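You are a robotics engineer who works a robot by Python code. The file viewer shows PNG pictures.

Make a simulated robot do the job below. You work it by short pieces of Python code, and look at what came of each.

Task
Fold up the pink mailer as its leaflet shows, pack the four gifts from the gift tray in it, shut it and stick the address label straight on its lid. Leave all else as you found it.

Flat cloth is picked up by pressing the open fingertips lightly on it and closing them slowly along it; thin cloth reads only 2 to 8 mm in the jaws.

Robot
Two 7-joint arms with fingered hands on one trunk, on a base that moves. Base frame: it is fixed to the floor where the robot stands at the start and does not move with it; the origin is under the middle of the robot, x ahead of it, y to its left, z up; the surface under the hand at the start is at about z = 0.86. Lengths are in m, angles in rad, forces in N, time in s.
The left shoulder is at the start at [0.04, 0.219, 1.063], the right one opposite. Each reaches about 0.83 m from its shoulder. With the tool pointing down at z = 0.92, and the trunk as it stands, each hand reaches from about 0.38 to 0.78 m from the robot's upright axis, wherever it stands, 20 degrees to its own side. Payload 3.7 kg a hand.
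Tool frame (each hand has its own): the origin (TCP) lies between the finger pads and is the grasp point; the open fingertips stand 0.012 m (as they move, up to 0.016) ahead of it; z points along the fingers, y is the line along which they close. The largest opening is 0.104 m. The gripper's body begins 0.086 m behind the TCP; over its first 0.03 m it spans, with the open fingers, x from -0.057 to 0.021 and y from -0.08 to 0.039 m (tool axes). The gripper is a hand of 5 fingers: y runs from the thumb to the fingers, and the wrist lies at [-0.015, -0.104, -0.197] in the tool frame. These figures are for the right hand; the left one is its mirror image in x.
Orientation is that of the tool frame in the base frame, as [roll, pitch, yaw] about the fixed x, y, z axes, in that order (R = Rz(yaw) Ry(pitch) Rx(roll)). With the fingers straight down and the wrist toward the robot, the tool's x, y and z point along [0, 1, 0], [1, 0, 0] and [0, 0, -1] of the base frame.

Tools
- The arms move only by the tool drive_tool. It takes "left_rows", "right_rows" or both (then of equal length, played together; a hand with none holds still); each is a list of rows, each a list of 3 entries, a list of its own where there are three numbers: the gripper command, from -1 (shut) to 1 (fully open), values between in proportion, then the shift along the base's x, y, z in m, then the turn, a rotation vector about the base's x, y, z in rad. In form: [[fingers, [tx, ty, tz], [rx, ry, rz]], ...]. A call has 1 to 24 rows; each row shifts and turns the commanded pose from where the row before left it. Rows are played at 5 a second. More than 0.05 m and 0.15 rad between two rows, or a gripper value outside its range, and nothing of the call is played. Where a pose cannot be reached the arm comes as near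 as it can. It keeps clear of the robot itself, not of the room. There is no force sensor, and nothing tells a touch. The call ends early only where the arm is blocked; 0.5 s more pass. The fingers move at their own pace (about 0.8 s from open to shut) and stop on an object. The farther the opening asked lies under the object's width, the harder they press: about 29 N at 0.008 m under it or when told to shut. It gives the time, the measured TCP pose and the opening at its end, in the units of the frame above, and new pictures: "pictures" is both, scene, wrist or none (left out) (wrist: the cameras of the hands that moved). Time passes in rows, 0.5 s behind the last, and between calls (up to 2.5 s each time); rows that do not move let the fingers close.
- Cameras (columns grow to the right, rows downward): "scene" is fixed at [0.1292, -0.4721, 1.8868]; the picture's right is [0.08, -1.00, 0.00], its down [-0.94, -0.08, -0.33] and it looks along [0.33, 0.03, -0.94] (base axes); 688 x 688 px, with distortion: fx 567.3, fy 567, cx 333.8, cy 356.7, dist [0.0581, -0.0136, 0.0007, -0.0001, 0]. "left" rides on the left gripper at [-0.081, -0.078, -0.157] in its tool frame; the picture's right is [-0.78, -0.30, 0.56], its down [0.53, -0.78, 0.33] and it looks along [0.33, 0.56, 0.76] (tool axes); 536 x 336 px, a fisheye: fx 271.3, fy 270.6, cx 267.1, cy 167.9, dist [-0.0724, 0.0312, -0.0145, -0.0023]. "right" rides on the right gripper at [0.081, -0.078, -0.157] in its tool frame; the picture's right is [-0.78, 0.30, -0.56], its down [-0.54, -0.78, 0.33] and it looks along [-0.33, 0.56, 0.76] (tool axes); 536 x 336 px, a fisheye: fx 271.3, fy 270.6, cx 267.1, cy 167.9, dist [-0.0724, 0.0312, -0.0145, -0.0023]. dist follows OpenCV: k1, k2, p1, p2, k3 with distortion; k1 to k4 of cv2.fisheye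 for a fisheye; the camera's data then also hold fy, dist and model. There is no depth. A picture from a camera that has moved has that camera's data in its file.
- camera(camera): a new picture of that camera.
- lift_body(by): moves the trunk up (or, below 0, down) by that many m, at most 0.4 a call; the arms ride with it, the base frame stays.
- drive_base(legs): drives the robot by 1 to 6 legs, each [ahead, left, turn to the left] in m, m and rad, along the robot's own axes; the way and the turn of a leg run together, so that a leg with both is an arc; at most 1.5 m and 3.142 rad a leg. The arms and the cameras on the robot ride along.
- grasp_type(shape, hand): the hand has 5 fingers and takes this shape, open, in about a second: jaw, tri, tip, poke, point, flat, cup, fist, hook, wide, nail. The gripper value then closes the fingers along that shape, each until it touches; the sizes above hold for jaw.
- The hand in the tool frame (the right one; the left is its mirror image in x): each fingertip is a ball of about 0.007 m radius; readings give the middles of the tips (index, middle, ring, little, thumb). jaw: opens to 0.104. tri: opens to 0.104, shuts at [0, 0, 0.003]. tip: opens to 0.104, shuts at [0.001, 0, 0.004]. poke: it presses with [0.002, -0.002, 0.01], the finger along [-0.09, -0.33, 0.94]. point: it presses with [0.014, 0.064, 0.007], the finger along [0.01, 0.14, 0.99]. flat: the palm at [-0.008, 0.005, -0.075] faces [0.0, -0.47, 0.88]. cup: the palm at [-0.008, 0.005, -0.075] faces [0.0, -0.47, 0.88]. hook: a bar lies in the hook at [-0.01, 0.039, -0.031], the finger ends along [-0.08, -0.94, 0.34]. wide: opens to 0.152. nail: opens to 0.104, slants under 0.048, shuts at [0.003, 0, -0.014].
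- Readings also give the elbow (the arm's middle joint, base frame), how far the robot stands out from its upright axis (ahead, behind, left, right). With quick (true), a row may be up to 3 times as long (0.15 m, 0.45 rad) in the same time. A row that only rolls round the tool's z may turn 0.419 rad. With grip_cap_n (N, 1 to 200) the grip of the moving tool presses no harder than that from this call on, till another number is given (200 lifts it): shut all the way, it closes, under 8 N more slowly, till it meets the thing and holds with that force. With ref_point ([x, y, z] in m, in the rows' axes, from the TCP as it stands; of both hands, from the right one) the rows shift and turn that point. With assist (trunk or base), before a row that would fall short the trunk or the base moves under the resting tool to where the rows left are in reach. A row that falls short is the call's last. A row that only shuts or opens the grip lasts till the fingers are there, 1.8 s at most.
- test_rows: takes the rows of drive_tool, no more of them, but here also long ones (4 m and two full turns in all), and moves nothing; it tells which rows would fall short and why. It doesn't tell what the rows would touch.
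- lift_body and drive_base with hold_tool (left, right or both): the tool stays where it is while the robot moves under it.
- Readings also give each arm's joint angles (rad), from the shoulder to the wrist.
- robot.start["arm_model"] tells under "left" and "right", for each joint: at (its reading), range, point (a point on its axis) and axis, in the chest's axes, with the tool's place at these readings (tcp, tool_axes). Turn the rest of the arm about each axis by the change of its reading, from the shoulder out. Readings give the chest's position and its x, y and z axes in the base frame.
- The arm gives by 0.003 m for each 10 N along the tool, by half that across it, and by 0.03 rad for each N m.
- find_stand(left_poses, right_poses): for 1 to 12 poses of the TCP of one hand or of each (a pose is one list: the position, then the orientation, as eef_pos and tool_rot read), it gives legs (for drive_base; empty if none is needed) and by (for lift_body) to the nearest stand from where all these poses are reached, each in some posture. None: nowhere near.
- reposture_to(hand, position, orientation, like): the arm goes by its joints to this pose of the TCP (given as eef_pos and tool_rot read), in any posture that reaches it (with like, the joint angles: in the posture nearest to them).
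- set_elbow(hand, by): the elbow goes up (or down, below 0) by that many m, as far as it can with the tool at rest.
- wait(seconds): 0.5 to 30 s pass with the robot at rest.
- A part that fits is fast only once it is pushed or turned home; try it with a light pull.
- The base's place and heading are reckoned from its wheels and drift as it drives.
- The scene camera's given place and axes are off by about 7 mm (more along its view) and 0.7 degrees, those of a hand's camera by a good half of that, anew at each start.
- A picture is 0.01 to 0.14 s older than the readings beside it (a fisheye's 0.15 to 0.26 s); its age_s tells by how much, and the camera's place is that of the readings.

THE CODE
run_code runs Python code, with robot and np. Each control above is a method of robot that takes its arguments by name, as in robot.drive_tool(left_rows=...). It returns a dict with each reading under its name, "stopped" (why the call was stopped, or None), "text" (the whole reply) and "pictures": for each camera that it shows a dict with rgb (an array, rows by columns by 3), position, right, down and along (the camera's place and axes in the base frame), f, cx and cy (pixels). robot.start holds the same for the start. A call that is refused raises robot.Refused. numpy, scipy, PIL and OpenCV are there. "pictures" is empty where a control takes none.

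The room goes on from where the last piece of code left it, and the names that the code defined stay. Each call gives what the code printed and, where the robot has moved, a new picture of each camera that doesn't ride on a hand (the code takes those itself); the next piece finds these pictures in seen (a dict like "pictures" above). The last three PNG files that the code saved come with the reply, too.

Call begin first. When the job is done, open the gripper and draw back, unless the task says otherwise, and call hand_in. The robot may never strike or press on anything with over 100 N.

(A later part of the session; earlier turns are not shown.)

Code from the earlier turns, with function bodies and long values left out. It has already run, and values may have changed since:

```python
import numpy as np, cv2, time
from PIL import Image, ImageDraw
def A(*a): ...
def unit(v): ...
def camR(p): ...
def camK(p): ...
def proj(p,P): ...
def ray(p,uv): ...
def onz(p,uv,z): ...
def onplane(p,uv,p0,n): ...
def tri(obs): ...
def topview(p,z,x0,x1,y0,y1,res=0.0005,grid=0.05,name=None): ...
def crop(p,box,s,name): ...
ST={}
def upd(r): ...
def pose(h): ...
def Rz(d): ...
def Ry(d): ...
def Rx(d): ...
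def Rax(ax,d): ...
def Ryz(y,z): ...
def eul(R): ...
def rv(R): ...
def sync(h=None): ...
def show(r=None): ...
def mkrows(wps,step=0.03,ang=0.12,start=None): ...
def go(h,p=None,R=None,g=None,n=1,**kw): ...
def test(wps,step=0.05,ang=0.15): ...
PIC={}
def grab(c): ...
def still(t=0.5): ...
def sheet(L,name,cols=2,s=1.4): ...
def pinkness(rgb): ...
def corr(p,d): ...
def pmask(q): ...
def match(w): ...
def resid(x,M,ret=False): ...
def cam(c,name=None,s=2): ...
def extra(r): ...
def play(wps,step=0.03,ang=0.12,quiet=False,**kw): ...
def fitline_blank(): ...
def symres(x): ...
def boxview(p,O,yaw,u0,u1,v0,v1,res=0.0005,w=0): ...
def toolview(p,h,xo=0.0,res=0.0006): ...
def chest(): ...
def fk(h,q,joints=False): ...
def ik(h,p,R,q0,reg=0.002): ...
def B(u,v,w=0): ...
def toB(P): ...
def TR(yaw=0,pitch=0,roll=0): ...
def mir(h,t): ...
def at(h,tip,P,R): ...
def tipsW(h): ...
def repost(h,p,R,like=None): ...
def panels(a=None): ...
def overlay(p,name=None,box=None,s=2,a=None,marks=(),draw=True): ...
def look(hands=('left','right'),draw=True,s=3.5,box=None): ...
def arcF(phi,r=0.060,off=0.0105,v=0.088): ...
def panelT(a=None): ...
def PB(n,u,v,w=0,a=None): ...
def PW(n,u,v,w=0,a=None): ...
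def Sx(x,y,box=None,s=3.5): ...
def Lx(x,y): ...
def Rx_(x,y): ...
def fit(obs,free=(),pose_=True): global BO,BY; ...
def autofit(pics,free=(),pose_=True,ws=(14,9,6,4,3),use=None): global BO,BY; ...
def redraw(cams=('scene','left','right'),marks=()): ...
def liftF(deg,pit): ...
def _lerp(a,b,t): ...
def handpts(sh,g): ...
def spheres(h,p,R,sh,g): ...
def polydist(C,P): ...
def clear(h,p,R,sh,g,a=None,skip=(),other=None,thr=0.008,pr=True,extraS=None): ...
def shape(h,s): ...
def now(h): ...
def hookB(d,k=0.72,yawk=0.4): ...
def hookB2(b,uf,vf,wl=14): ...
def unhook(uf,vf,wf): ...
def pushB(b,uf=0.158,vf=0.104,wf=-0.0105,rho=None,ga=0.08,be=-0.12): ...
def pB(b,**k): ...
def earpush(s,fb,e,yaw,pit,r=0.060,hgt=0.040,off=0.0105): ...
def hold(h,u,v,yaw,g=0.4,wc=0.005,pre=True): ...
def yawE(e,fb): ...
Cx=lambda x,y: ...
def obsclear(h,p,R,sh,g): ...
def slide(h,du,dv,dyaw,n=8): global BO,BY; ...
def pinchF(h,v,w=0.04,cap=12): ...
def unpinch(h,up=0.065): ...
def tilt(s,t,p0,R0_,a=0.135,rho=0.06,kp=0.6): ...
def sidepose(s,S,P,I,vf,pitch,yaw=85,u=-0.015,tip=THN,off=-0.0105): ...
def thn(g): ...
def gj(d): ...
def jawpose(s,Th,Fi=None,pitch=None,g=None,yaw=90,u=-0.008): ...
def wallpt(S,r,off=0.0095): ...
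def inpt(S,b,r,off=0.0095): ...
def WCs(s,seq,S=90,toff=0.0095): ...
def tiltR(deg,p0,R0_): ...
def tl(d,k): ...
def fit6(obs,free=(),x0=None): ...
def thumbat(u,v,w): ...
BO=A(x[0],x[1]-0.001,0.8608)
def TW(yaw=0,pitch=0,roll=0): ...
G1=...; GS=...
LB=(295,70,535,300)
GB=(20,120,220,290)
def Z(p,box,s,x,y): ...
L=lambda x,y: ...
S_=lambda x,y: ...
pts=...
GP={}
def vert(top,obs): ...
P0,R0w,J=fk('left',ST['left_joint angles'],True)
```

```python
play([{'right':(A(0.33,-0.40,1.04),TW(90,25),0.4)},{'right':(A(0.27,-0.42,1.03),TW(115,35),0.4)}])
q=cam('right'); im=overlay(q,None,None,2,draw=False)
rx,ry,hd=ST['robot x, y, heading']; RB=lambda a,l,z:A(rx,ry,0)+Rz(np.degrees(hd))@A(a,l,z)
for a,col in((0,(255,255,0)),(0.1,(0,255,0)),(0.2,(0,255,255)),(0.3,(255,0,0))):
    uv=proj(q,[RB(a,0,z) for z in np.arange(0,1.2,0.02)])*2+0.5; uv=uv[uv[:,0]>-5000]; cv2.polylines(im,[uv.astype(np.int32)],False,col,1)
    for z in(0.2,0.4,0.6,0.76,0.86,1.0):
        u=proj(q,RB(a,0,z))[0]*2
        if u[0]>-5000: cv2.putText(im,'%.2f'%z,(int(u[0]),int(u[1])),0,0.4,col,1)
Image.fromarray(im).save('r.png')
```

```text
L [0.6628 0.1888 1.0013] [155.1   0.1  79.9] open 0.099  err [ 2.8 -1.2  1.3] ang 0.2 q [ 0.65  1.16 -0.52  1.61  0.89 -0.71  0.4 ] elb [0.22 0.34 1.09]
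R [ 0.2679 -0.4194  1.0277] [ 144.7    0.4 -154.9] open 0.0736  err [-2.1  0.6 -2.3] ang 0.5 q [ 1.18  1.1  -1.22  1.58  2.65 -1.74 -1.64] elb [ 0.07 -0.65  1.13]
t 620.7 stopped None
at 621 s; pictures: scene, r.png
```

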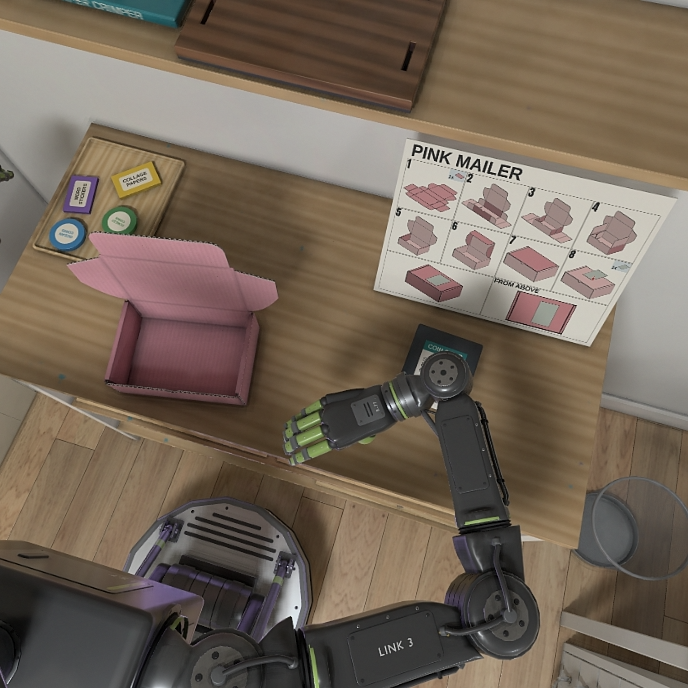

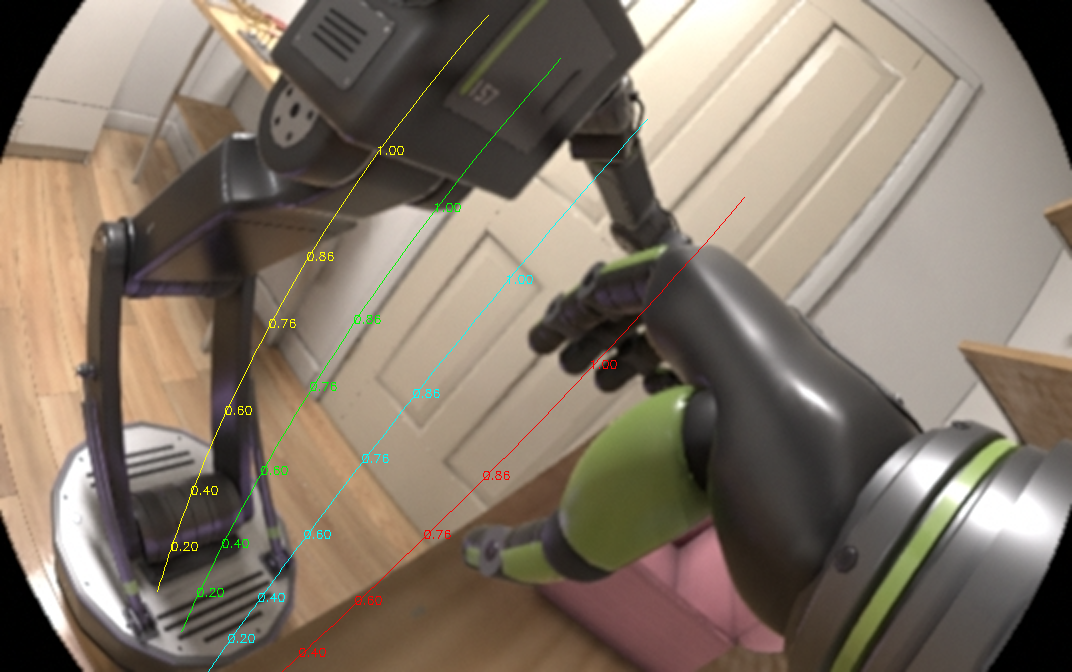

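```python
GIFT=dict(y=(A(0.8297,0.0243),30,0.057),g=(A(0.726,0.0375),-25,0.070),b=(A(0.6874,0.1351),-63,0.069),p=(A(0.786,0.129),1,0.085))
c0=np.array(ST['chest position']); hd=np.degrees(ST['robot x, y, heading'][2])
def armclear(h,q,a=None):
    P,R,J=fk(h,q,True); el=J[3][0]; wr=J[5][0]; sh=J[1][0]
    C=toB(np.vstack([np.linspace(wr,el,10),np.linspace(el,sh,8)])); out=9
    for n,Pn in panels(a).items():
        if not n.startswith('slot'): out=min(out,(polydist(C,Pn)-0.055).min())
    return round(out*1000), round(float(np.linalg.norm(wr-sh)),3)
for adv,lf,dz in((0.13,0,0),(0.15,0,-0.04),(0.15,0.03,-0.04)):
    ST['chest position']=list(c0+Rz(hd)@A(adv,lf,dz)); print('adv',adv,lf,dz)
    for k,(c,yw,wd) in GIFT.items():
        p=A(*c,0.878); R=TW(yw,0); q,e,ea,elb=ik('left',p,R,ST['left_joint angles']); print(' ',k,np.round(q,2),round(e,3),round(ea,3),np.round(elb,2),armclear('left',q),end=''); clear('left',p,R,'tri',0.8,thr=0.05)
    for u,v,yw in((0,-0.04,-90),(0,0.04,-20),(-0.005,-0.04,0),(0,0.04,0),(0,0.04,-90),(0,-0.05,-20)):
        p=B(u,v,0.012); R=TR(yw,0); q,e,ea,elb=ik('left',p,R,ST['left_joint angles']); print(' ',(u,v,yw),np.round(q,2),round(e,3),round(ea,3),np.round(elb,2),armclear('left',q))
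ST['chest position']=list(c0)
im=overlay(seen['scene'] if False else cam('scene'),None,(0,340,420,688),2.5,draw=False)
for z,col in((0,(0,255,0)),(0.2,(255,255,0))):
  for adv in(0,0.15):
    C=np.array([RB(adv+0.28*np.cos(t),0.28*np.sin(t),z) for t in np.linspace(0,2*np.pi,60)]); uv=(proj(PIC['scene'],C)-A(0,340))*2.5
    cv2.polylines(im,[uv.astype(np.int32)],False,col,1)
Image.fromarray(im).save('s.png')
topview(G1,0.872,0.58,0.96,-0.1,0.23,res=0.0004,name='t.png');
```

```text
adv 0.13 0 0
  y [ 1.03  0.44 -0.81  1.02  0.32 -1.39  1.09] 0.0 0.0 [0.47 0.12 1.05] (11, 0.552)   [(7.7, 'm3', 'table'), (8.5, 'i3', 'table'), (9.5, 't3', 'table'), (20.3, 'i2', 'table'), (23.9, 'm2', 'table'), (27.2, 't2', 'table'), (43.7, 'i1', 'table')]
  g [ 0.76  0.89 -0.76  1.58  0.94 -1.07  0.25] 0.0 0.0 [0.4  0.26 1.05] (69, 0.457)   [(7.7, 'm3', 'table'), (8.5, 'i3', 'table'), (9.5, 't3', 'table'), (20.3, 'i2', 'table'), (23.9, 'm2', 'table'), (27.2, 't2', 'table'), (43.7, 'i1', 'table')]
  b [ 0.62  1.   -0.47  1.34  1.57 -1.26 -0.91] 0.0 0.0 [0.37 0.29 1.05] (182, 0.503)   [(7.7, 'm3', 'table'), (8.5, 'i3', 'table'), (9.5, 't3', 'table'), (20.3, 'i2', 'table'), (23.9, 'm2', 'table'), (27.2, 't2', 'table'), (43.7, 'i1', 'table')]
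  p [ 0.82  0.86 -0.7   1.33  0.76 -1.11  0.51] 0.0 0.0 [0.41 0.25 1.05] (115, 0.505)   [(7.7, 'm3', 'table'), (8.5, 'i3', 'table'), (9.5, 't3', 'table'), (20.3, 'i2', 'table'), (23.9, 'm2', 'table'), (27.2, 't2', 'table'), (43.7, 'i1', 'table')]
  (0, -0.04, -90) [ 0.77  0.66 -1.1   2.15  1.09 -1.18 -0.13] 0.0 0.0 [0.42 0.19 1.01] (21, 0.327)
  (0, 0.04, -20) [ 0.38  0.63 -0.94  2.49  0.17 -1.74  0.97] 0.001 0.001 [0.34 0.2  0.95] (59, 0.233)
  (-0.005, -0.04, 0) [ 1.08  0.32 -1.64  2.26  0.47 -1.99  1.94] 0.0 0.0 [0.48 0.08 1.04] (25, 0.296)
  (0, 0.04, 0) [ 0.73  0.6  -1.34  2.46  0.22 -1.99  1.58] 0.0 0.0 [0.41 0.18 0.99] (58, 0.243)
  (0, 0.04, -90) [ 0.65  0.92 -0.96  2.24  1.24 -1.11 -0.31] 0.0 0.0 [0.37 0.27 1.03] (17, 0.302)
  (0, -0.05, -20) [ 0.52  0.32 -1.12  2.3   0.08 -1.87  1.03] 0.0 0.0 [0.37 0.11 0.93] (8, 0.287)
adv 0.15 0 -0.04
  y [ 1.03  0.51 -0.79  1.21  0.36 -1.53  1.1 ] 0.0 0.0 [0.49 0.14 1.02] (26, 0.525)   [(7.7, 'm3', 'table'), (8.5, 'i3', 'table'), (9.5, 't3', 'table'), (20.3, 'i2', 'table'), (23.9, 'm2', 'table'), (27.2, 't2', 'table'), (43.7, 'i1', 'table')]
  g [ 0.78  0.97 -0.72  1.71  0.99 -1.15  0.31] 0.0 0.0 [0.41 0.27 1.02] (71, 0.43)   [(7.7, 'm3', 'table'), (8.5, 'i3', 'table'), (9.5, 't3', 'table'), (20.3, 'i2', 'table'), (23.9, 'm2', 'table'), (27.2, 't2', 'table'), (43.7, 'i1', 'table')]
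  b [ 0.61  1.1  -0.44  1.47  1.62 -1.29 -0.82] 0.0 0.0 [0.37 0.3  1.03] (185, 0.479)   [(7.7, 'm3', 'table'), (8.5, 'i3', 'table'), (9.5, 't3', 'table'), (20.3, 'i2', 'table'), (23.9, 'm2', 'table'), (27.2, 't2', 'table'), (43.7, 'i1', 'table')]
  p [ 0.83  0.94 -0.68  1.47  0.8  -1.2   0.55] 0.0 0.0 [0.42 0.26 1.03] (121, 0.479)   [(7.7, 'm3', 'table'), (8.5, 'i3', 'table'), (9.5, 't3', 'table'), (20.3, 'i2', 'table'), (23.9, 'm2', 'table'), (27.2, 't2', 'table'), (43.7, 'i1', 'table')]
  (0, -0.04, -90) [ 0.84  0.67 -1.08  2.26  1.13 -1.26 -0.02] 0.0 0.0 [0.45 0.19 0.98] (20, 0.296)
  (0, 0.04, -20) [ 0.37  0.43 -0.81  2.49  0.18 -1.96  0.81] 0.03 0.041 [0.36 0.14 0.88] (14, 0.233)
  (-0.005, -0.04, 0) [ 1.35  0.25 -1.74  2.36  0.75 -1.99  2.2 ] 0.0 0.0 [0.53 0.05 1.08] (-18, 0.27)
  (0, 0.04, 0) [ 1.21  0.53 -1.66  2.49  0.61 -1.99  1.99] 0.017 0.027 [0.5  0.14 1.05] (33, 0.233)
  (0, 0.04, -90) [ 0.7   0.95 -0.92  2.36  1.29 -1.18 -0.21] 0.0 0.0 [0.4  0.27 1.01] (17, 0.269)
  (0, -0.05, -20) [ 0.84  0.35 -1.32  2.4   0.33 -1.99  1.35] 0.0 0.0 [0.46 0.1  0.95] (17, 0.259)
adv 0.15 0.03 -0.04
  y [ 1.04  0.46 -0.81  1.21  0.33 -1.56  1.14] 0.0 0.0 [0.5  0.15 1.01] (37, 0.524)   [(7.7, 'm3', 'table'), (8.5, 'i3', 'table'), (9.5, 't3', 'table'), (20.3, 'i2', 'table'), (23.9, 'm2', 'table'), (27.2, 't2', 'table'), (43.7, 'i1', 'table')]
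  g [ 0.8   0.91 -0.75  1.75  0.92 -1.19  0.38] 0.0 0.0 [0.42 0.29 1.02] (73, 0.422)   [(7.7, 'm3', 'table'), (8.5, 'i3', 'table'), (9.5, 't3', 'table'), (20.3, 'i2', 'table'), (23.9, 'm2', 'table'), (27.2, 't2', 'table'), (43.7, 'i1', 'table')]
  b [ 0.62  1.09 -0.48  1.55  1.59 -1.25 -0.73] 0.0 0.0 [0.38 0.33 1.03] (190, 0.463)   [(7.7, 'm3', 'table'), (8.5, 'i3', 'table'), (9.5, 't3', 'table'), (20.3, 'i2', 'table'), (23.9, 'm2', 'table'), (27.2, 't2', 'table'), (43.7, 'i1', 'table')]
  p [ 0.83  0.9  -0.69  1.53  0.75 -1.25  0.62] 0.0 0.0 [0.43 0.28 1.02] (126, 0.469)   [(7.7, 'm3', 'table'), (8.5, 'i3', 'table'), (9.5, 't3', 'table'), (20.3, 'i2', 'table'), (23.9, 'm2', 'table'), (27.2, 't2', 'table'), (43.7, 'i1', 'table')]
  (0, -0.04, -90) [ 0.87  0.56 -1.12  2.22  1.07 -1.28  0.05] 0.0 0.0 [0.47 0.19 0.98] (14, 0.307)
  (0, 0.04, -20) [ 0.58  0.45 -1.06  2.49  0.23 -1.99  1.08] 0.018 0.025 [0.41 0.17 0.91] (33, 0.233)
  (-0.005, -0.04, 0) [ 1.36  0.15 -1.74  2.28  0.78 -1.99  2.22] 0.0 0.0 [0.53 0.05 1.08] (-20, 0.293)
  (0, 0.04, 0) [ 1.32  0.42 -1.75  2.49  0.68 -1.99  2.15] 0.003 0.005 [0.53 0.13 1.07] (26, 0.233)
  (0, 0.04, -90) [ 0.75  0.85 -0.99  2.35  1.21 -1.22 -0.11] 0.0 0.0 [0.42 0.27 0.99] (17, 0.272)
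  (0, -0.05, -20) [ 0.93  0.26 -1.4   2.33  0.38 -1.99  1.45] 0.0 0.0 [0.48 0.09 0.96] (25, 0.279)
at 621 s; pictures: s.png, t.png
```

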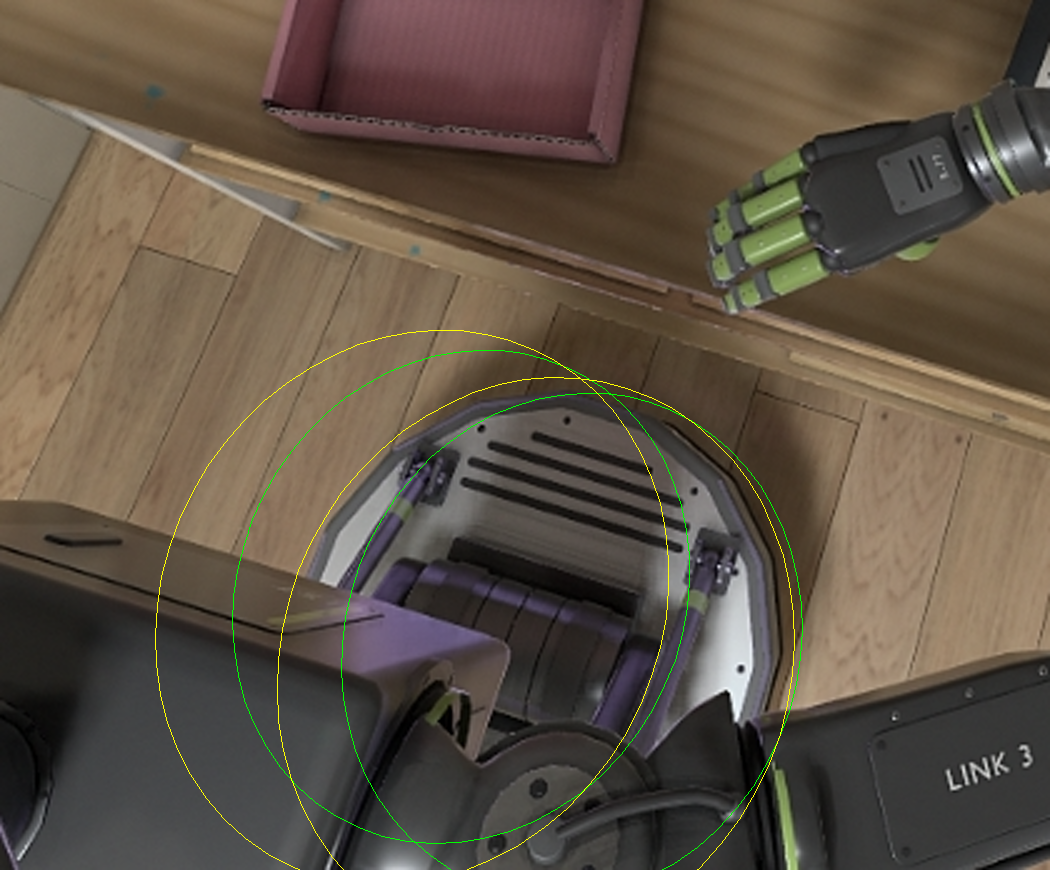

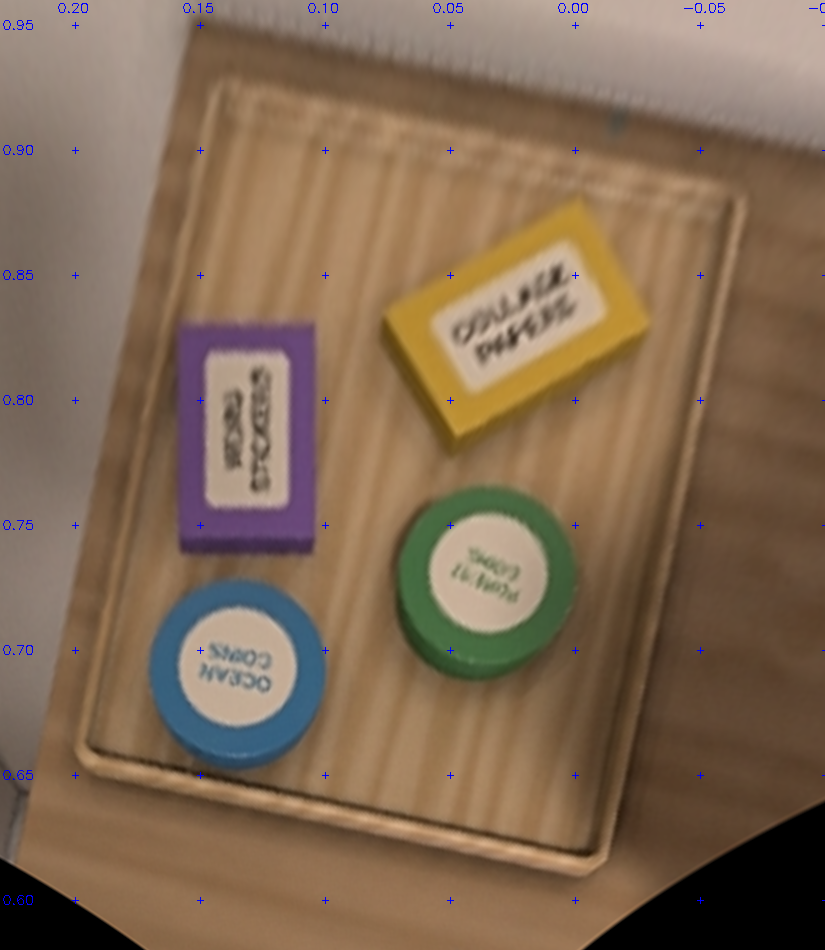

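```python
h='right'; R=TR(90,5); pP=B(0.0,-0.1155,0.045)
Wt=[{h:(A(0.33,-0.40,1.04),TW(90,25),0.2)},{h:(B(0,-0.14,0.14),R,-0.2)},{h:(B(0,-0.1155,0.11),R,-0.2)},{h:(pP,R,-0.2),'step':0.02}]
tgt=A(0.52,-0.22,BO[2])+Rz(-11)@A(0,-0.1155,0.046); Rt=Rz(-5)@R
print(obsclear(h,tgt,Rt,'jaw',-1))
r=test(Wt+[{h:(tgt,Rt,-1)}])
if 'every row' in r['text']:
    play(Wt,quiet=True)
    go(h,g=-1,n=6,grip_cap_n=18,quiet=True)
    go(h,tgt,Rt,step=0.008,quiet=True)
    go(h,g=-0.2,n=5,grip_cap_n=200,quiet=True)
    go(h,tgt+A(0,0,0.075),step=0.02)
    BO=A(0.52,-0.22,BO[2]); BY=-11
    autofit([cam('scene'),cam('right')],[],pose_=True,ws=(20,14,9,6,4,3))
    SBOX=(60,140,400,480); redraw(('scene','right'))
```

```text
[('printer', 'wrist', 135), ('label', 'wrist', 149)]
every row is in reach
right fingertips at the last pose, as now bent (base frame): [[0.495, -0.287, 0.906], [0.512, -0.289, 0.906], [0.529, -0.292, 0.909], [0.544, -0.293, 0.923], [0.492, -0.375, 0.899]]
L [0.6638 0.1908 1.0012] [155.1   0.1  79.9] open 0.099  err [3.8 0.8 1.2] ang 0.2 q [ 0.64  1.16 -0.52  1.61  0.89 -0.7   0.41] elb [0.22 0.34 1.09]
R [ 0.4968 -0.3316  0.9823] [174.9   0.1 173.8] open 0.0416  err [-1.2  1.8  0.5] ang 0.2 q [ 1.44  0.57 -1.4   1.2   2.08 -1.26 -1.13] elb [ 0.22 -0.56  1.16]
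t 633.6 stopped None
BO [ 0.5206 -0.2156  0.8608] BY -11.29 {} n 510 med 0.37
at 634 s; pictures: scene, s.png, r.png
```

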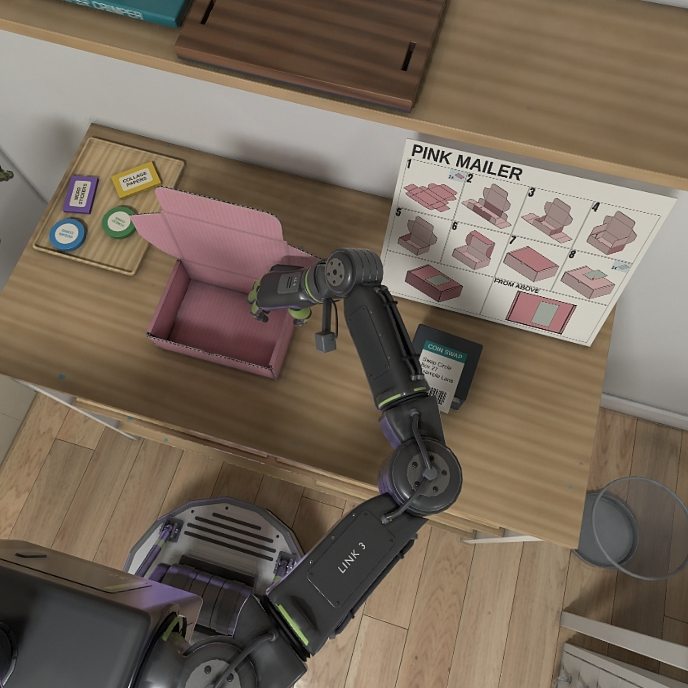

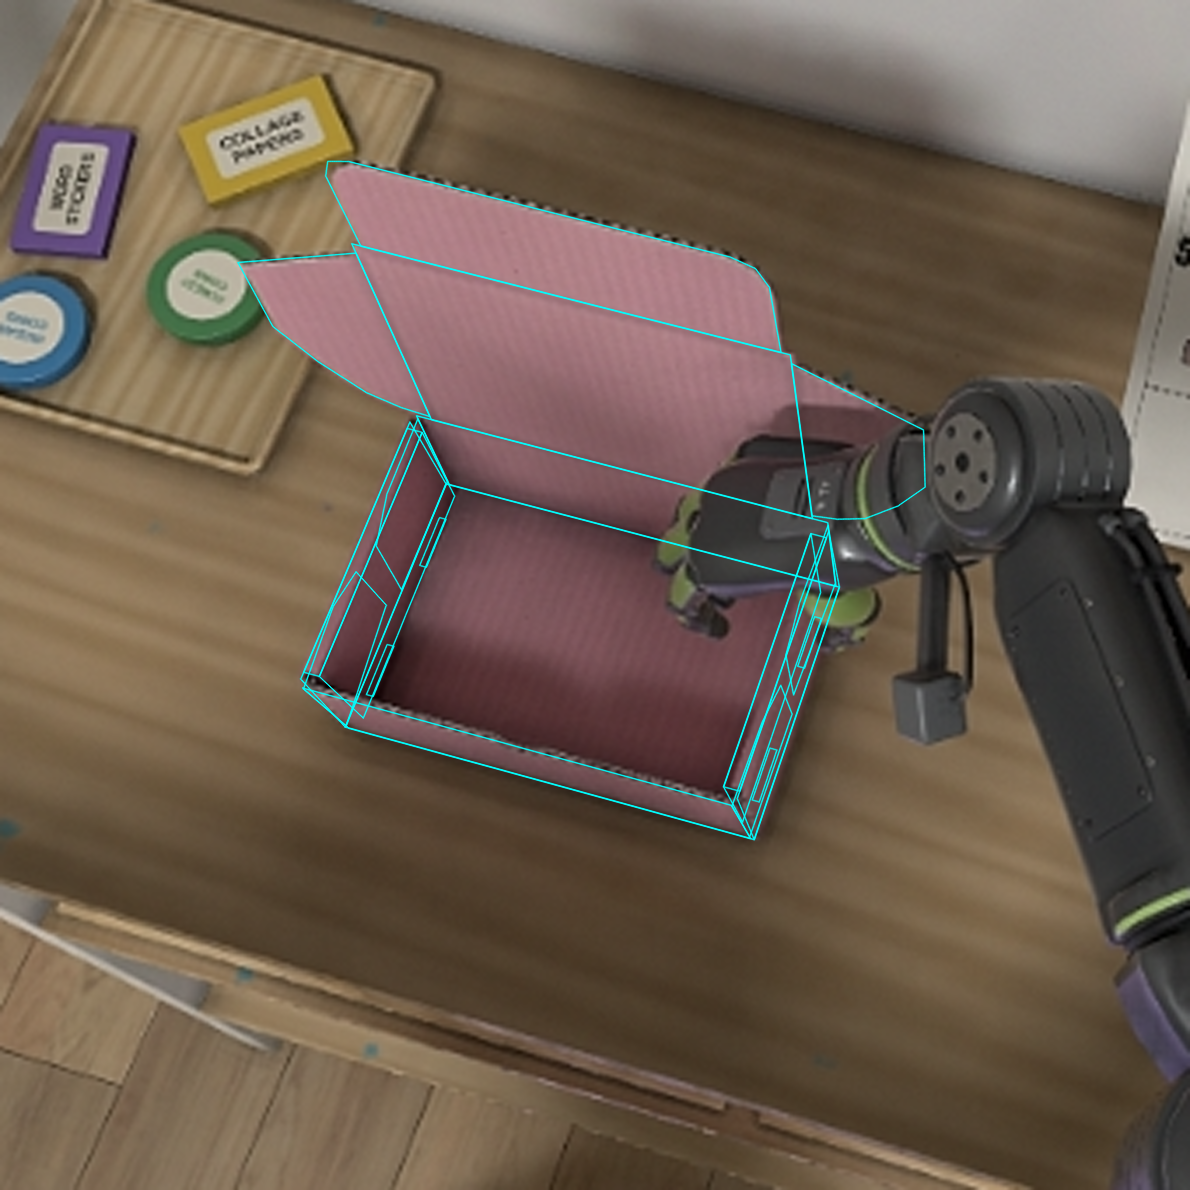

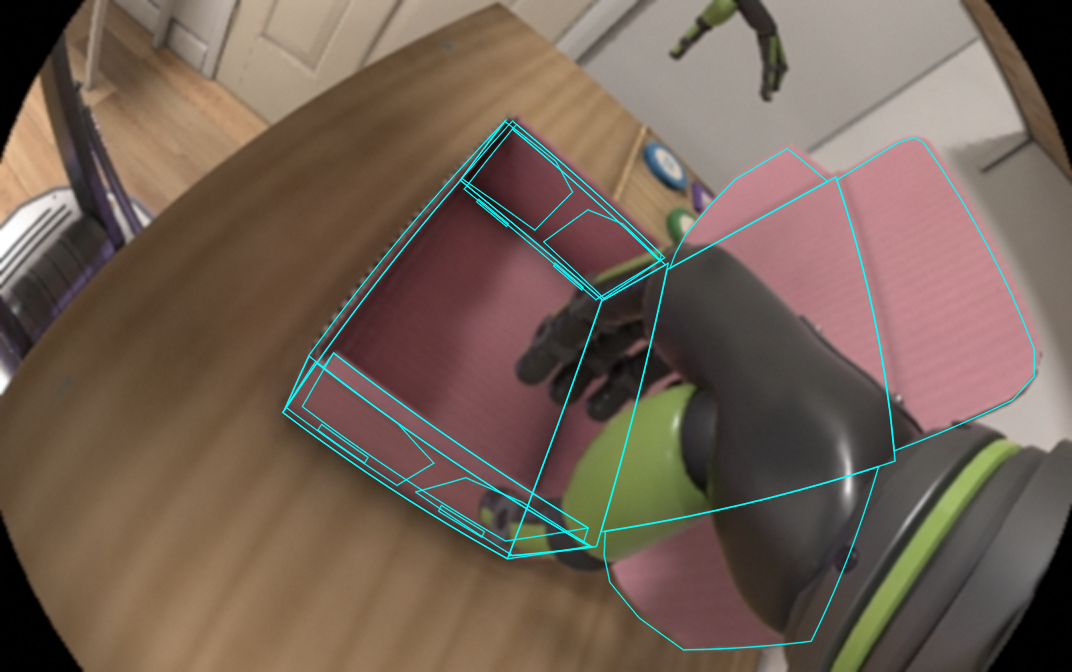

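```python
play([{'right':(A(0.42,-0.38,1.03),TW(75,10),0.2)},{'right':(A(0.31,-0.39,1.03),TW(65,15),0.2),'left':(A(0.56,0.17,1.0),TW(-25,15),1)}])
def RB(a,l,z):
    rx,ry,hd_=ST['robot x, y, heading']; return A(rx,ry,0)+Rz(np.degrees(hd_))@A(a,l,z)
c0=np.array(ST['chest position'])
for adv,lf,dz in((0.12,0,0),(0.12,0.02,-0.03)):
    ST['chest position']=list(c0+Rz(hd)@A(adv,lf,dz)); print('adv',adv,lf,dz)
    for k,(c,yw,wd) in GIFT.items():
        p=A(*c,0.878); R=TW(yw,0); q,e,ea,elb=ik('left',p,R,ST['left_joint angles']); print(' ',k,np.round(q,2),round(e,3),round(ea,3),np.round(elb,2),armclear('left',q),[o for o in clear('left',p,R,'tri',0.8,thr=0.05,pr=False) if o[2]!='table'][:2])
    for u,v,yw,g in((0,-0.04,-90,0.25),(-0.005,0.04,-25,0.5),(-0.005,-0.04,0,0.8),(0,0.04,0,0.25),(0,0.04,-90,0.8),(0,-0.05,-25,0.5)):
        p=B(u,v,0.012); R=TR(yw,0); q,e,ea,elb=ik('left',p,R,ST['left_joint angles']); print(' ',(u,v,yw),np.round(q,2),round(e,3),round(ea,3),np.round(elb,2),armclear('left',q),[o for o in clear('left',p,R,'tri',g,thr=0.05,pr=False) if o[2] not in('table','floor')][:3])
ST['chest position']=list(c0)
im=overlay(cam('scene'),None,(0,340,420,688),2.5,draw=False)
for z,col in((0,(0,255,0)),(0.2,(255,255,0))):
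  for adv in(0,0.12):
    C=np.array([RB(adv+0.275*np.cos(t),0.275*np.sin(t),z) for t in np.linspace(0,2*np.pi,60)]); uv=(proj(PIC['scene'],C)-A(0,340))*2.5
    cv2.polylines(im,[uv.astype(np.int32)],False,col,1)
Image.fromarray(im).save('s.png')
```

```text
L [0.5615 0.1698 1.0017] [165.1   0.2  65.2] open 0.099  err [ 1.5 -0.2  1.7] ang 0.3 q [ 0.52  1.46 -0.52  1.86  1.35 -0.7   0.17] elb [0.17 0.38 1.16]
R [ 0.3079 -0.3883  1.0285] [164.9   0.1 155.2] open 0.0602  err [-2.1  1.7 -1.5] ang 0.2 q [ 1.33  1.38 -1.3   2.13  2.15 -0.9  -0.79] elb [-0.   -0.67  1.18]
t 636.3 stopped None
adv 0.12 0 0
  y [ 1.1   0.44 -0.95  0.93  0.41 -1.32  1.13] 0.0 0.0 [0.47 0.12 1.07] (35, 0.563) []
  g [ 0.81  0.88 -0.81  1.53  0.96 -1.04  0.24] 0.0 0.0 [0.39 0.26 1.06] (105, 0.468) [(39.3, 'cam', 'WL')]
  b [ 0.72  1.01 -0.62  1.28  1.63 -1.2  -0.93] 0.0 0.0 [0.37 0.29 1.07] (245, 0.513) []
  p [ 0.88  0.84 -0.78  1.26  0.78 -1.07  0.51] 0.0 0.0 [0.41 0.25 1.06] (157, 0.516) []
  (0, -0.04, -90) [ 0.93  0.41 -1.12  1.68  1.31 -1.2  -0.52] 0.0 0.0 [0.45 0.12 1.02] (21, 0.438) [(4.7, 'm1', 'IR'), (5.2, 'm2', 'IR'), (9.1, 'm3', 'IR')]
  (-0.005, 0.04, -25) [ 0.66  0.55 -0.99  2.13  0.46 -1.46  0.73] 0.0 0.0 [0.39 0.17 0.98] (73, 0.331) [(18.5, 'm2', 'B'), (18.7, 'm1', 'B'), (19.0, 'm3', 'B')]
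  (-0.005, -0.04, 0) [ 0.7   0.17 -1.13  1.95  0.13 -1.82  1.16] 0.0 0.0 [0.4  0.05 0.96] (43, 0.376) [(8.6, 't3', 'F'), (12.3, 'm2', 'B'), (12.8, 'm3', 'B')]
  (0, 0.04, 0) [ 0.64  0.41 -1.02  2.1   0.21 -1.75  1.09] 0.0 0.0 [0.39 0.13 0.96] (62, 0.338) [(14.3, 'l1', 'IL'), (14.3, 'l1', 'PL'), (15.3, 'm1', 'B')]
  (0, 0.04, -90) [ 0.87  0.61 -1.02  1.76  1.41 -1.23 -0.66] 0.0 0.0 [0.43 0.18 1.03] (17, 0.42) [(5.5, 't3', 'IL'), (9.1, 't2', 'IL'), (11.6, 't3', 'EBL')]
  (0, -0.05, -25) [ 0.74  0.28 -1.1   1.96  0.36 -1.53  0.81] 0.0 0.0 [0.41 0.08 0.97] (48, 0.374) [(13.5, 'm2', 'B'), (13.7, 'm1', 'B'), (14.0, 'm3', 'B')]
adv 0.12 0.02 -0.03
  y [ 1.15  0.42 -0.95  0.98  0.42 -1.41  1.14] 0.0 0.0 [0.48 0.14 1.05] (38, 0.557) []
  g [ 0.87  0.87 -0.81  1.59  0.95 -1.12  0.3 ] 0.0 0.0 [0.41 0.27 1.03] (105, 0.457) [(39.3, 'cam', 'WL')]
  b [ 0.77  1.03 -0.63  1.37  1.61 -1.23 -0.82] 0.0 0.0 [0.37 0.31 1.05] (245, 0.497) []
  p [ 0.93  0.84 -0.79  1.34  0.77 -1.16  0.56] 0.0 0.0 [0.42 0.26 1.04] (157, 0.504) []
  (0, -0.04, -90) [ 1.    0.36 -1.12  1.68  1.32 -1.24 -0.45] 0.0 0.0 [0.46 0.12 1.01] (21, 0.438) [(4.7, 'm1', 'IR'), (5.2, 'm2', 'IR'), (9.1, 'm3', 'IR')]
  (-0.005, 0.04, -25) [ 0.76  0.49 -1.02  2.14  0.51 -1.55  0.79] 0.0 0.0 [0.42 0.17 0.96] (68, 0.328) [(18.5, 'm2', 'B'), (18.7, 'm1', 'B'), (19.0, 'm3', 'B')]
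  (-0.005, -0.04, 0) [ 0.8   0.11 -1.15  1.93  0.2  -1.89  1.21] 0.0 0.0 [0.42 0.05 0.95] (31, 0.381) [(8.6, 't3', 'F'), (12.3, 'm2', 'B'), (12.8, 'm3', 'B')]
  (0, 0.04, 0) [ 0.76  0.35 -1.06  2.1   0.28 -1.84  1.15] 0.0 0.0 [0.42 0.13 0.95] (55, 0.338) [(14.3, 'l1', 'IL'), (14.3, 'l1', 'PL'), (15.3, 'm1', 'B')]
  (0, 0.04, -90) [ 0.94  0.56 -1.03  1.78  1.42 -1.27 -0.57] 0.0 0.0 [0.45 0.18 1.01] (17, 0.415) [(5.5, 't3', 'IL'), (9.1, 't2', 'IL'), (11.6, 't3', 'EBL')]
  (0, -0.05, -25) [ 0.83  0.22 -1.13  1.95  0.41 -1.6   0.86] 0.0 0.0 [0.43 0.08 0.96] (38, 0.376) [(13.5, 'm2', 'B'), (13.7, 'm1', 'B'), (14.0, 'm3', 'B')]
at 636 s; pictures: scene, s.png
```

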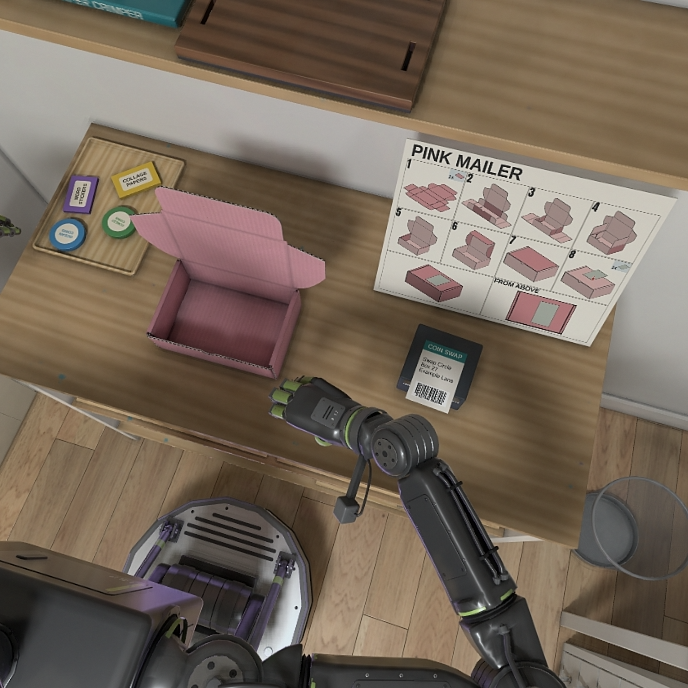

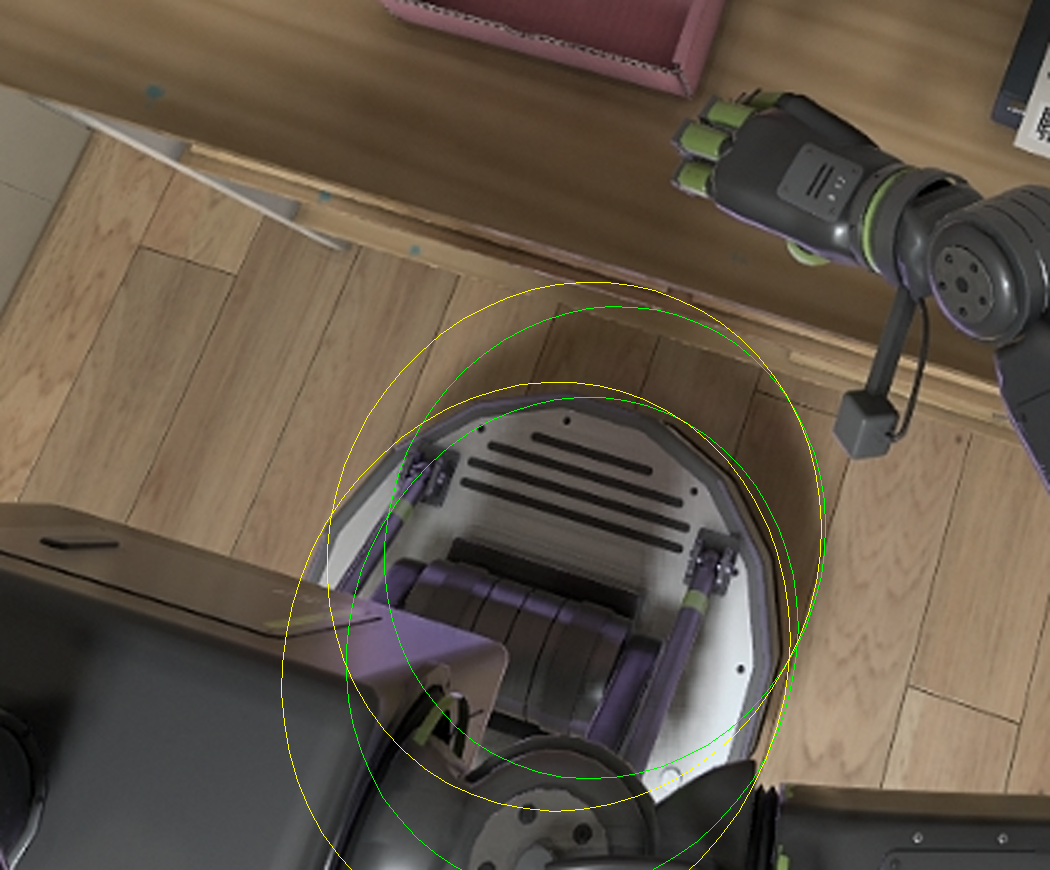

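```python
r=upd(robot.drive_base(legs=[[0.12,0,0]])); print(r['stopped'],extra(r),ST['robot x, y, heading']); sync(); show()
shape('left','tri'); sync()
G2=cam('left')
im=overlay(G2,'l.png',None,2,marks=list(GP.values()))
overlay(cam('right'),'r.png',None,2)
```

```text
stopped in leg 1: the robot was blocked (the scanner: something stands in the base's way); the commanded pose is now the measured one ["stopped in leg 1: the robot was blocked (the scanner: something stands in the base's way); the commanded pose is now the measured one"] [0.0672, -0.1435, -0.199]
L [0.6384 0.153  1.0017] [165.1   0.2  65.2] open 0.099  err [0. 0. 0.] ang 0.0 q [ 0.52  1.46 -0.52  1.86  1.35 -0.7   0.17] elb [0.24 0.36 1.16]
R [ 0.3855 -0.4043  1.0293] [164.9   0.1 155.2] open 0.0602  err [0. 0. 0.] ang 0.0 q [ 1.33  1.38 -1.3   2.13  2.15 -0.9  -0.79] elb [ 0.07 -0.68  1.18]
t 641.0 stopped stopped in leg 1: the robot was blocked (the scanner: something stands in the base's way); the commanded pose is now the measured one
at 644 s; pictures: scene, l.png, r.png
```

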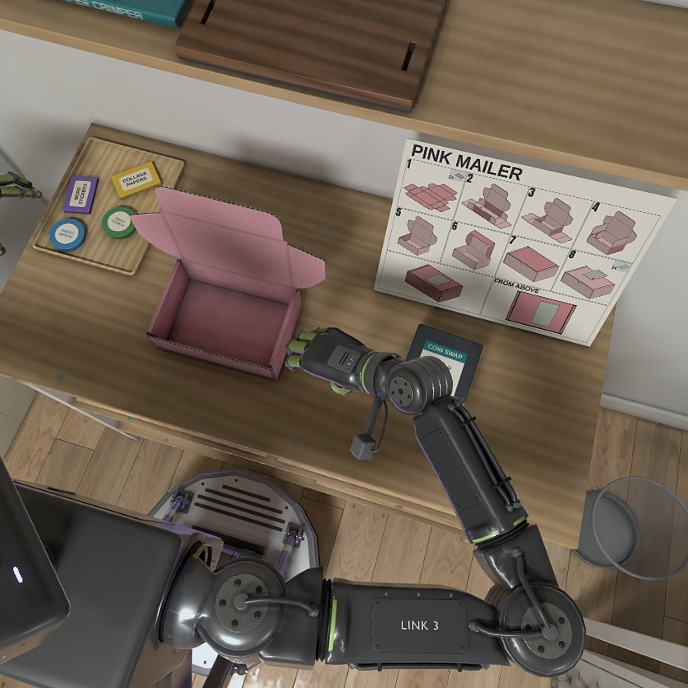

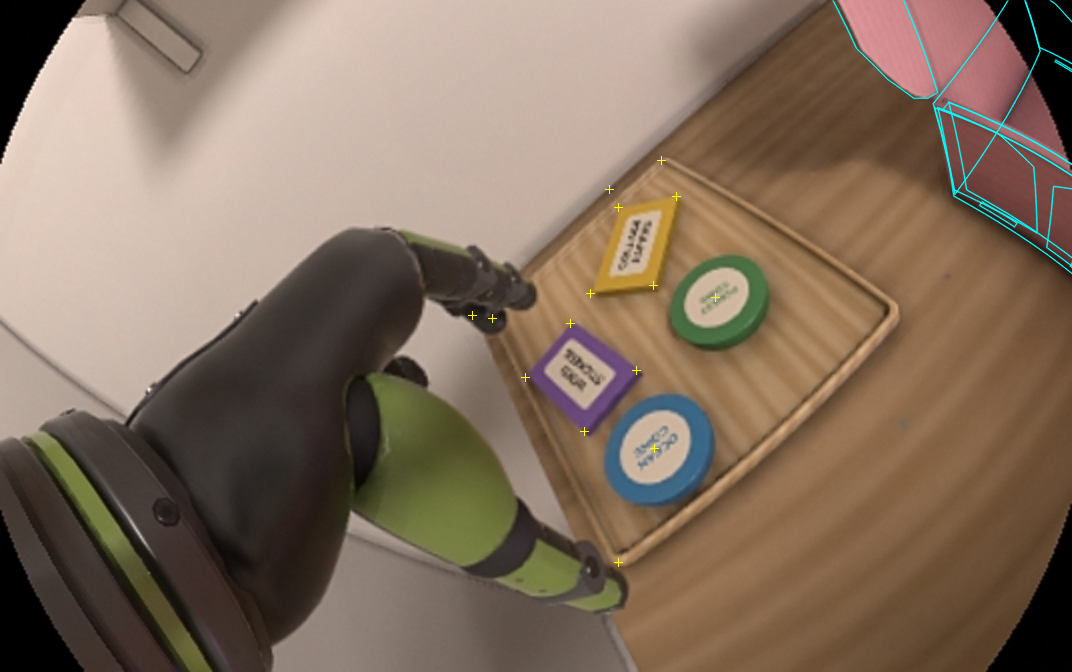

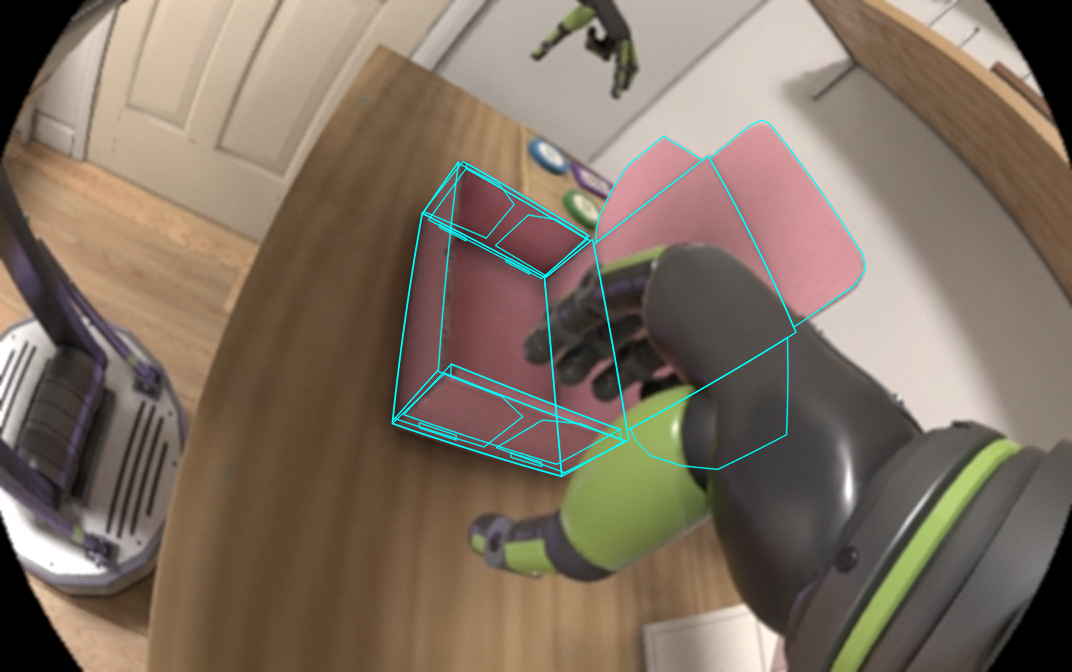

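```python
print(ST['chest position'],ST['robot x, y, heading'],ST['stands out'])
c0=np.array(ST['chest position'])
for dz in(0,-0.07):
    ST['chest position']=list(c0+A(0,0,dz)); print('dz',dz)
    for k,(c,yw,wd) in GIFT.items():
      for z in(0.878,0.93):
        p=A(*c,z); R=TW(yw,0); q,e,ea,elb=ik('left',p,R,ST['left_joint angles']); print(' ',k,z,np.round(q,2),round(e,3),round(ea,3),np.round(elb,2),armclear('left',q))
ST['chest position']=list(c0)
print(np.array(ST['left_fingertips']))
overlay(G2,'l.png',(240,70,460,290),5,draw=False)
```

```text
[0.0651, -0.1436, 1.1915] [0.0672, -0.1435, -0.199] [0.577, 0.324, 0.598, 0.595]
dz 0
  y 0.878 [ 1.26  0.27 -1.05  0.48  0.51 -1.12  1.03] 0.0 0.0 [0.45 0.07 1.11] (26, 0.602)
  y 0.93 [ 1.31  0.32 -1.03  0.61  0.52 -1.25  1.01] 0.0 0.0 [0.46 0.09 1.12] (52, 0.594)
  g 0.878 [ 0.91  0.78 -0.85  1.33  0.99 -1.02  0.14] 0.0 0.0 [0.38 0.23 1.06] (105, 0.505)
  g 0.93 [ 1.    0.81 -0.83  1.38  1.03 -1.13  0.16] 0.0 0.0 [0.39 0.24 1.08] (119, 0.496)
  b 0.878 [ 0.87  0.88 -0.65  1.06  1.57 -1.26 -1.01] 0.0 0.0 [0.36 0.26 1.07] (245, 0.547)
  b 0.93 [ 0.95  0.92 -0.65  1.12  1.58 -1.35 -0.93] 0.0 0.0 [0.37 0.27 1.09] (253, 0.538)
  p 0.878 [ 1.01  0.73 -0.83  1.02  0.81 -1.02  0.4 ] 0.0 0.0 [0.4  0.22 1.07] (157, 0.552)
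  p 0.93 [ 1.08  0.76 -0.83  1.08  0.83 -1.13  0.4 ] 0.0 0.0 [0.4  0.23 1.09] (168, 0.544)
dz -0.07
  y 0.878 [ 1.34  0.33 -1.02  0.63  0.52 -1.28  1.  ] 0.0 0.0 [0.46 0.09 1.06] (27, 0.592)
  y 0.93 [ 1.42  0.33 -1.02  0.65  0.55 -1.37  0.97] 0.0 0.0 [0.46 0.09 1.09] (47, 0.591)
  g 0.878 [ 1.03  0.81 -0.83  1.39  1.04 -1.17  0.16] 0.0 0.0 [0.39 0.24 1.01] (105, 0.494)
  g 0.93 [ 1.13  0.82 -0.82  1.4   1.08 -1.28  0.17] 0.0 0.0 [0.4  0.24 1.04] (119, 0.492)
  b 0.878 [ 0.98  0.93 -0.65  1.13  1.58 -1.38 -0.9 ] 0.0 0.0 [0.37 0.27 1.02] (245, 0.536)
  b 0.93 [ 1.08  0.94 -0.65  1.15  1.57 -1.47 -0.84] 0.0 0.0 [0.37 0.27 1.04] (253, 0.534)
  p 0.878 [ 1.11  0.77 -0.83  1.09  0.84 -1.16  0.4 ] 0.0 0.0 [0.4  0.23 1.03] (157, 0.542)
  p 0.93 [ 1.21  0.77 -0.83  1.11  0.87 -1.27  0.39] 0.0 0.0 [0.41 0.23 1.05] (168, 0.54)
[[-0.0088  0.0592  0.0029]
 [ 0.0091  0.0583  0.0038]
 [ 0.025  -0.0078 -0.0518]
 [ 0.0361 -0.0086 -0.054 ]
 [ 0.0003 -0.0601  0.0018]]
at 644 s; pictures: l.png
```

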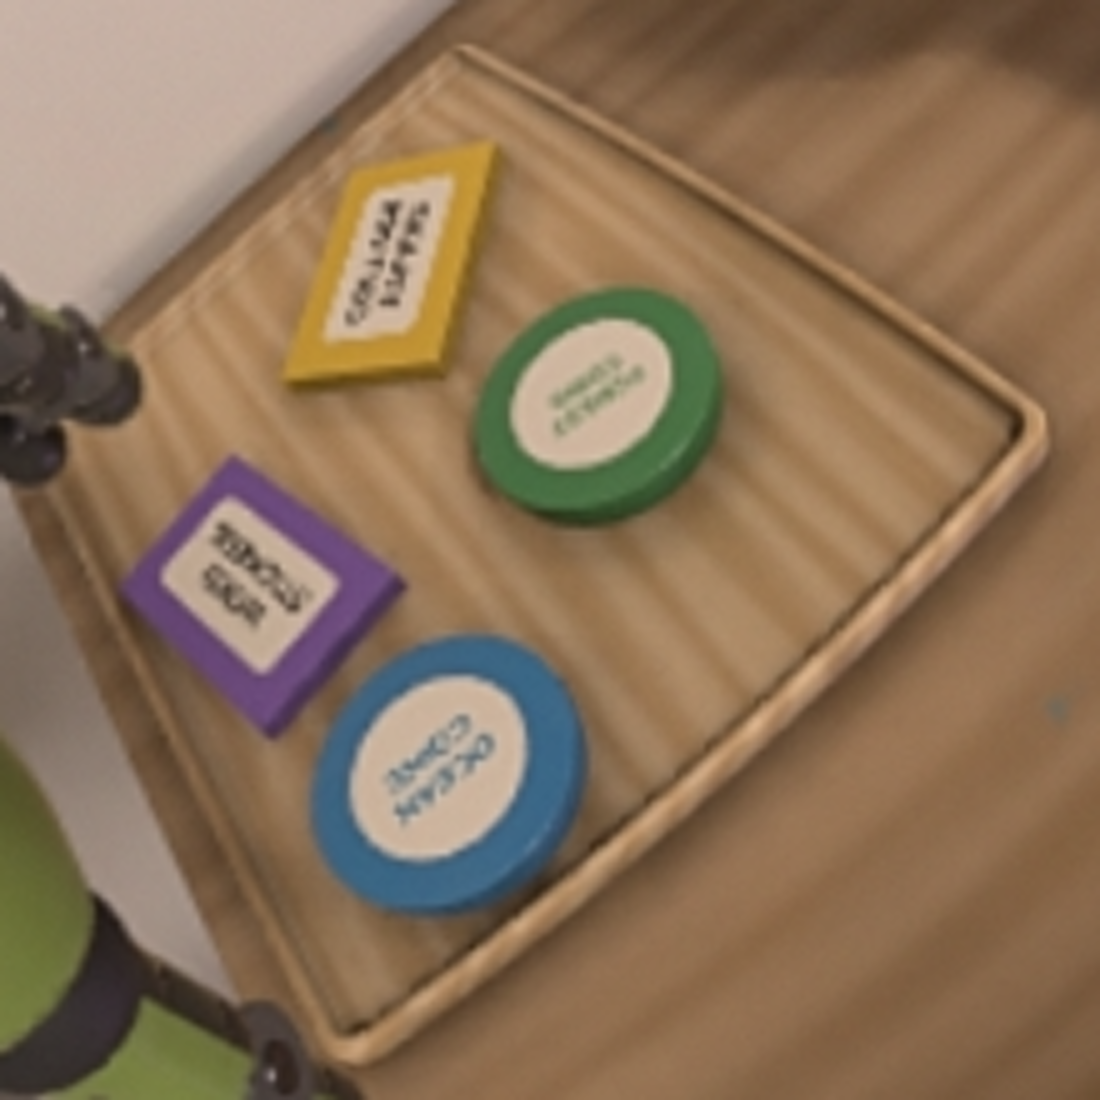

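```python
L2=lambda x,y:Z(G2,(240,70,460,290),5,x,y)
p2=dict(y_bl=(283,380),y_fl=(440,363),y_fr=(497,141),y_br=(352,171),p_bl=(121,583),p_br=(232,456),p_fr=(402,573),p_fl=(266,724),g_c=(592,393),b_c=(437,767),t_fl=(350,1050))
GP2={}
for k,v in p2.items():
    GP2[k]=onz(G2,L2(*v)[1],GP[k][2])[0]; print(k,GP2[k],np.round((GP2[k]-GP[k])*1000,1))
h='left'
def gw(wd): return float(np.clip(wd/0.052-1,-1,1))
c=GP2['g_c']; R=TW(-25,0)
Wt=[{h:(A(c[0],c[1]+0.02,0.97),R,gw(0.092))},{h:(A(c[0],c[1],0.905),R,gw(0.092)),'step':0.02}]
r=test(Wt)
if 'every row' in r['text']:
    play(Wt); print(tipsW(h)); G3=cam('left'); overlay(G3,'l.png',None,2,draw=False,marks=[c]+[A(t[0],t[1],0.873) for t in tipsW(h)[[0,1,4]]])
```

```text
y_bl [0.8308 0.0753 0.8748] [-1.9 -2.3  0. ]
y_fl [0.7791 0.0478 0.876 ] [-2.6 -0.8  0. ]
y_fr [ 0.8249 -0.0296  0.8747] [-2.7 -0.9  0. ]
y_br [ 0.8737 -0.0005  0.8763] [-3.  -0.1  0. ]
p_bl [0.8289 0.1552 0.8736] [ 0.8 -3.7  0. ]
p_br [0.8268 0.1036 0.8741] [-1.8 -1.5  0. ]
p_fr [0.7425 0.1023 0.873 ] [-2.5 -2.4  0. ]
p_fl [0.742  0.1547 0.876 ] [-0.7 -1.9  0. ]
g_c [0.7249 0.0369 0.8784] [-1.1 -0.6  0. ]
b_c [0.6875 0.1341 0.8808] [ 0.1 -0.9  0. ]
t_fl [0.6563 0.1939 0.8755] [-0.2 -1.6  0. ]
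every row is in reach
left fingertips at the last pose, as now bent (base frame): [[0.776, 0.004, 0.902], [0.783, 0.019, 0.901], [0.73, 0.063, 0.961], [0.734, 0.074, 0.966], [0.672, 0.062, 0.904]]
L [0.7264 0.0394 0.9066] [-179.9   -0.3   65. ] open 0.0931  err [1.5 2.5 1.6] ang 0.3 q [ 0.91  0.77 -0.74  1.36  0.97 -1.13  0.12] elb [0.38 0.23 1.05]
R [ 0.3847 -0.4058  1.0293] [164.9   0.1 155.2] open 0.0602  err [-0.8 -1.5  0. ] ang 0.0 q [ 1.33  1.39 -1.3   2.14  2.15 -0.9  -0.79] elb [ 0.07 -0.68  1.18]
t 649.1 stopped None
[[0.7704 0.0092 0.9024]
 [0.7782 0.0255 0.9025]
 [0.7308 0.0646 0.9615]
 [0.7341 0.0745 0.9687]
 [0.678  0.0622 0.9038]]
at 649 s; pictures: scene, l.png
```

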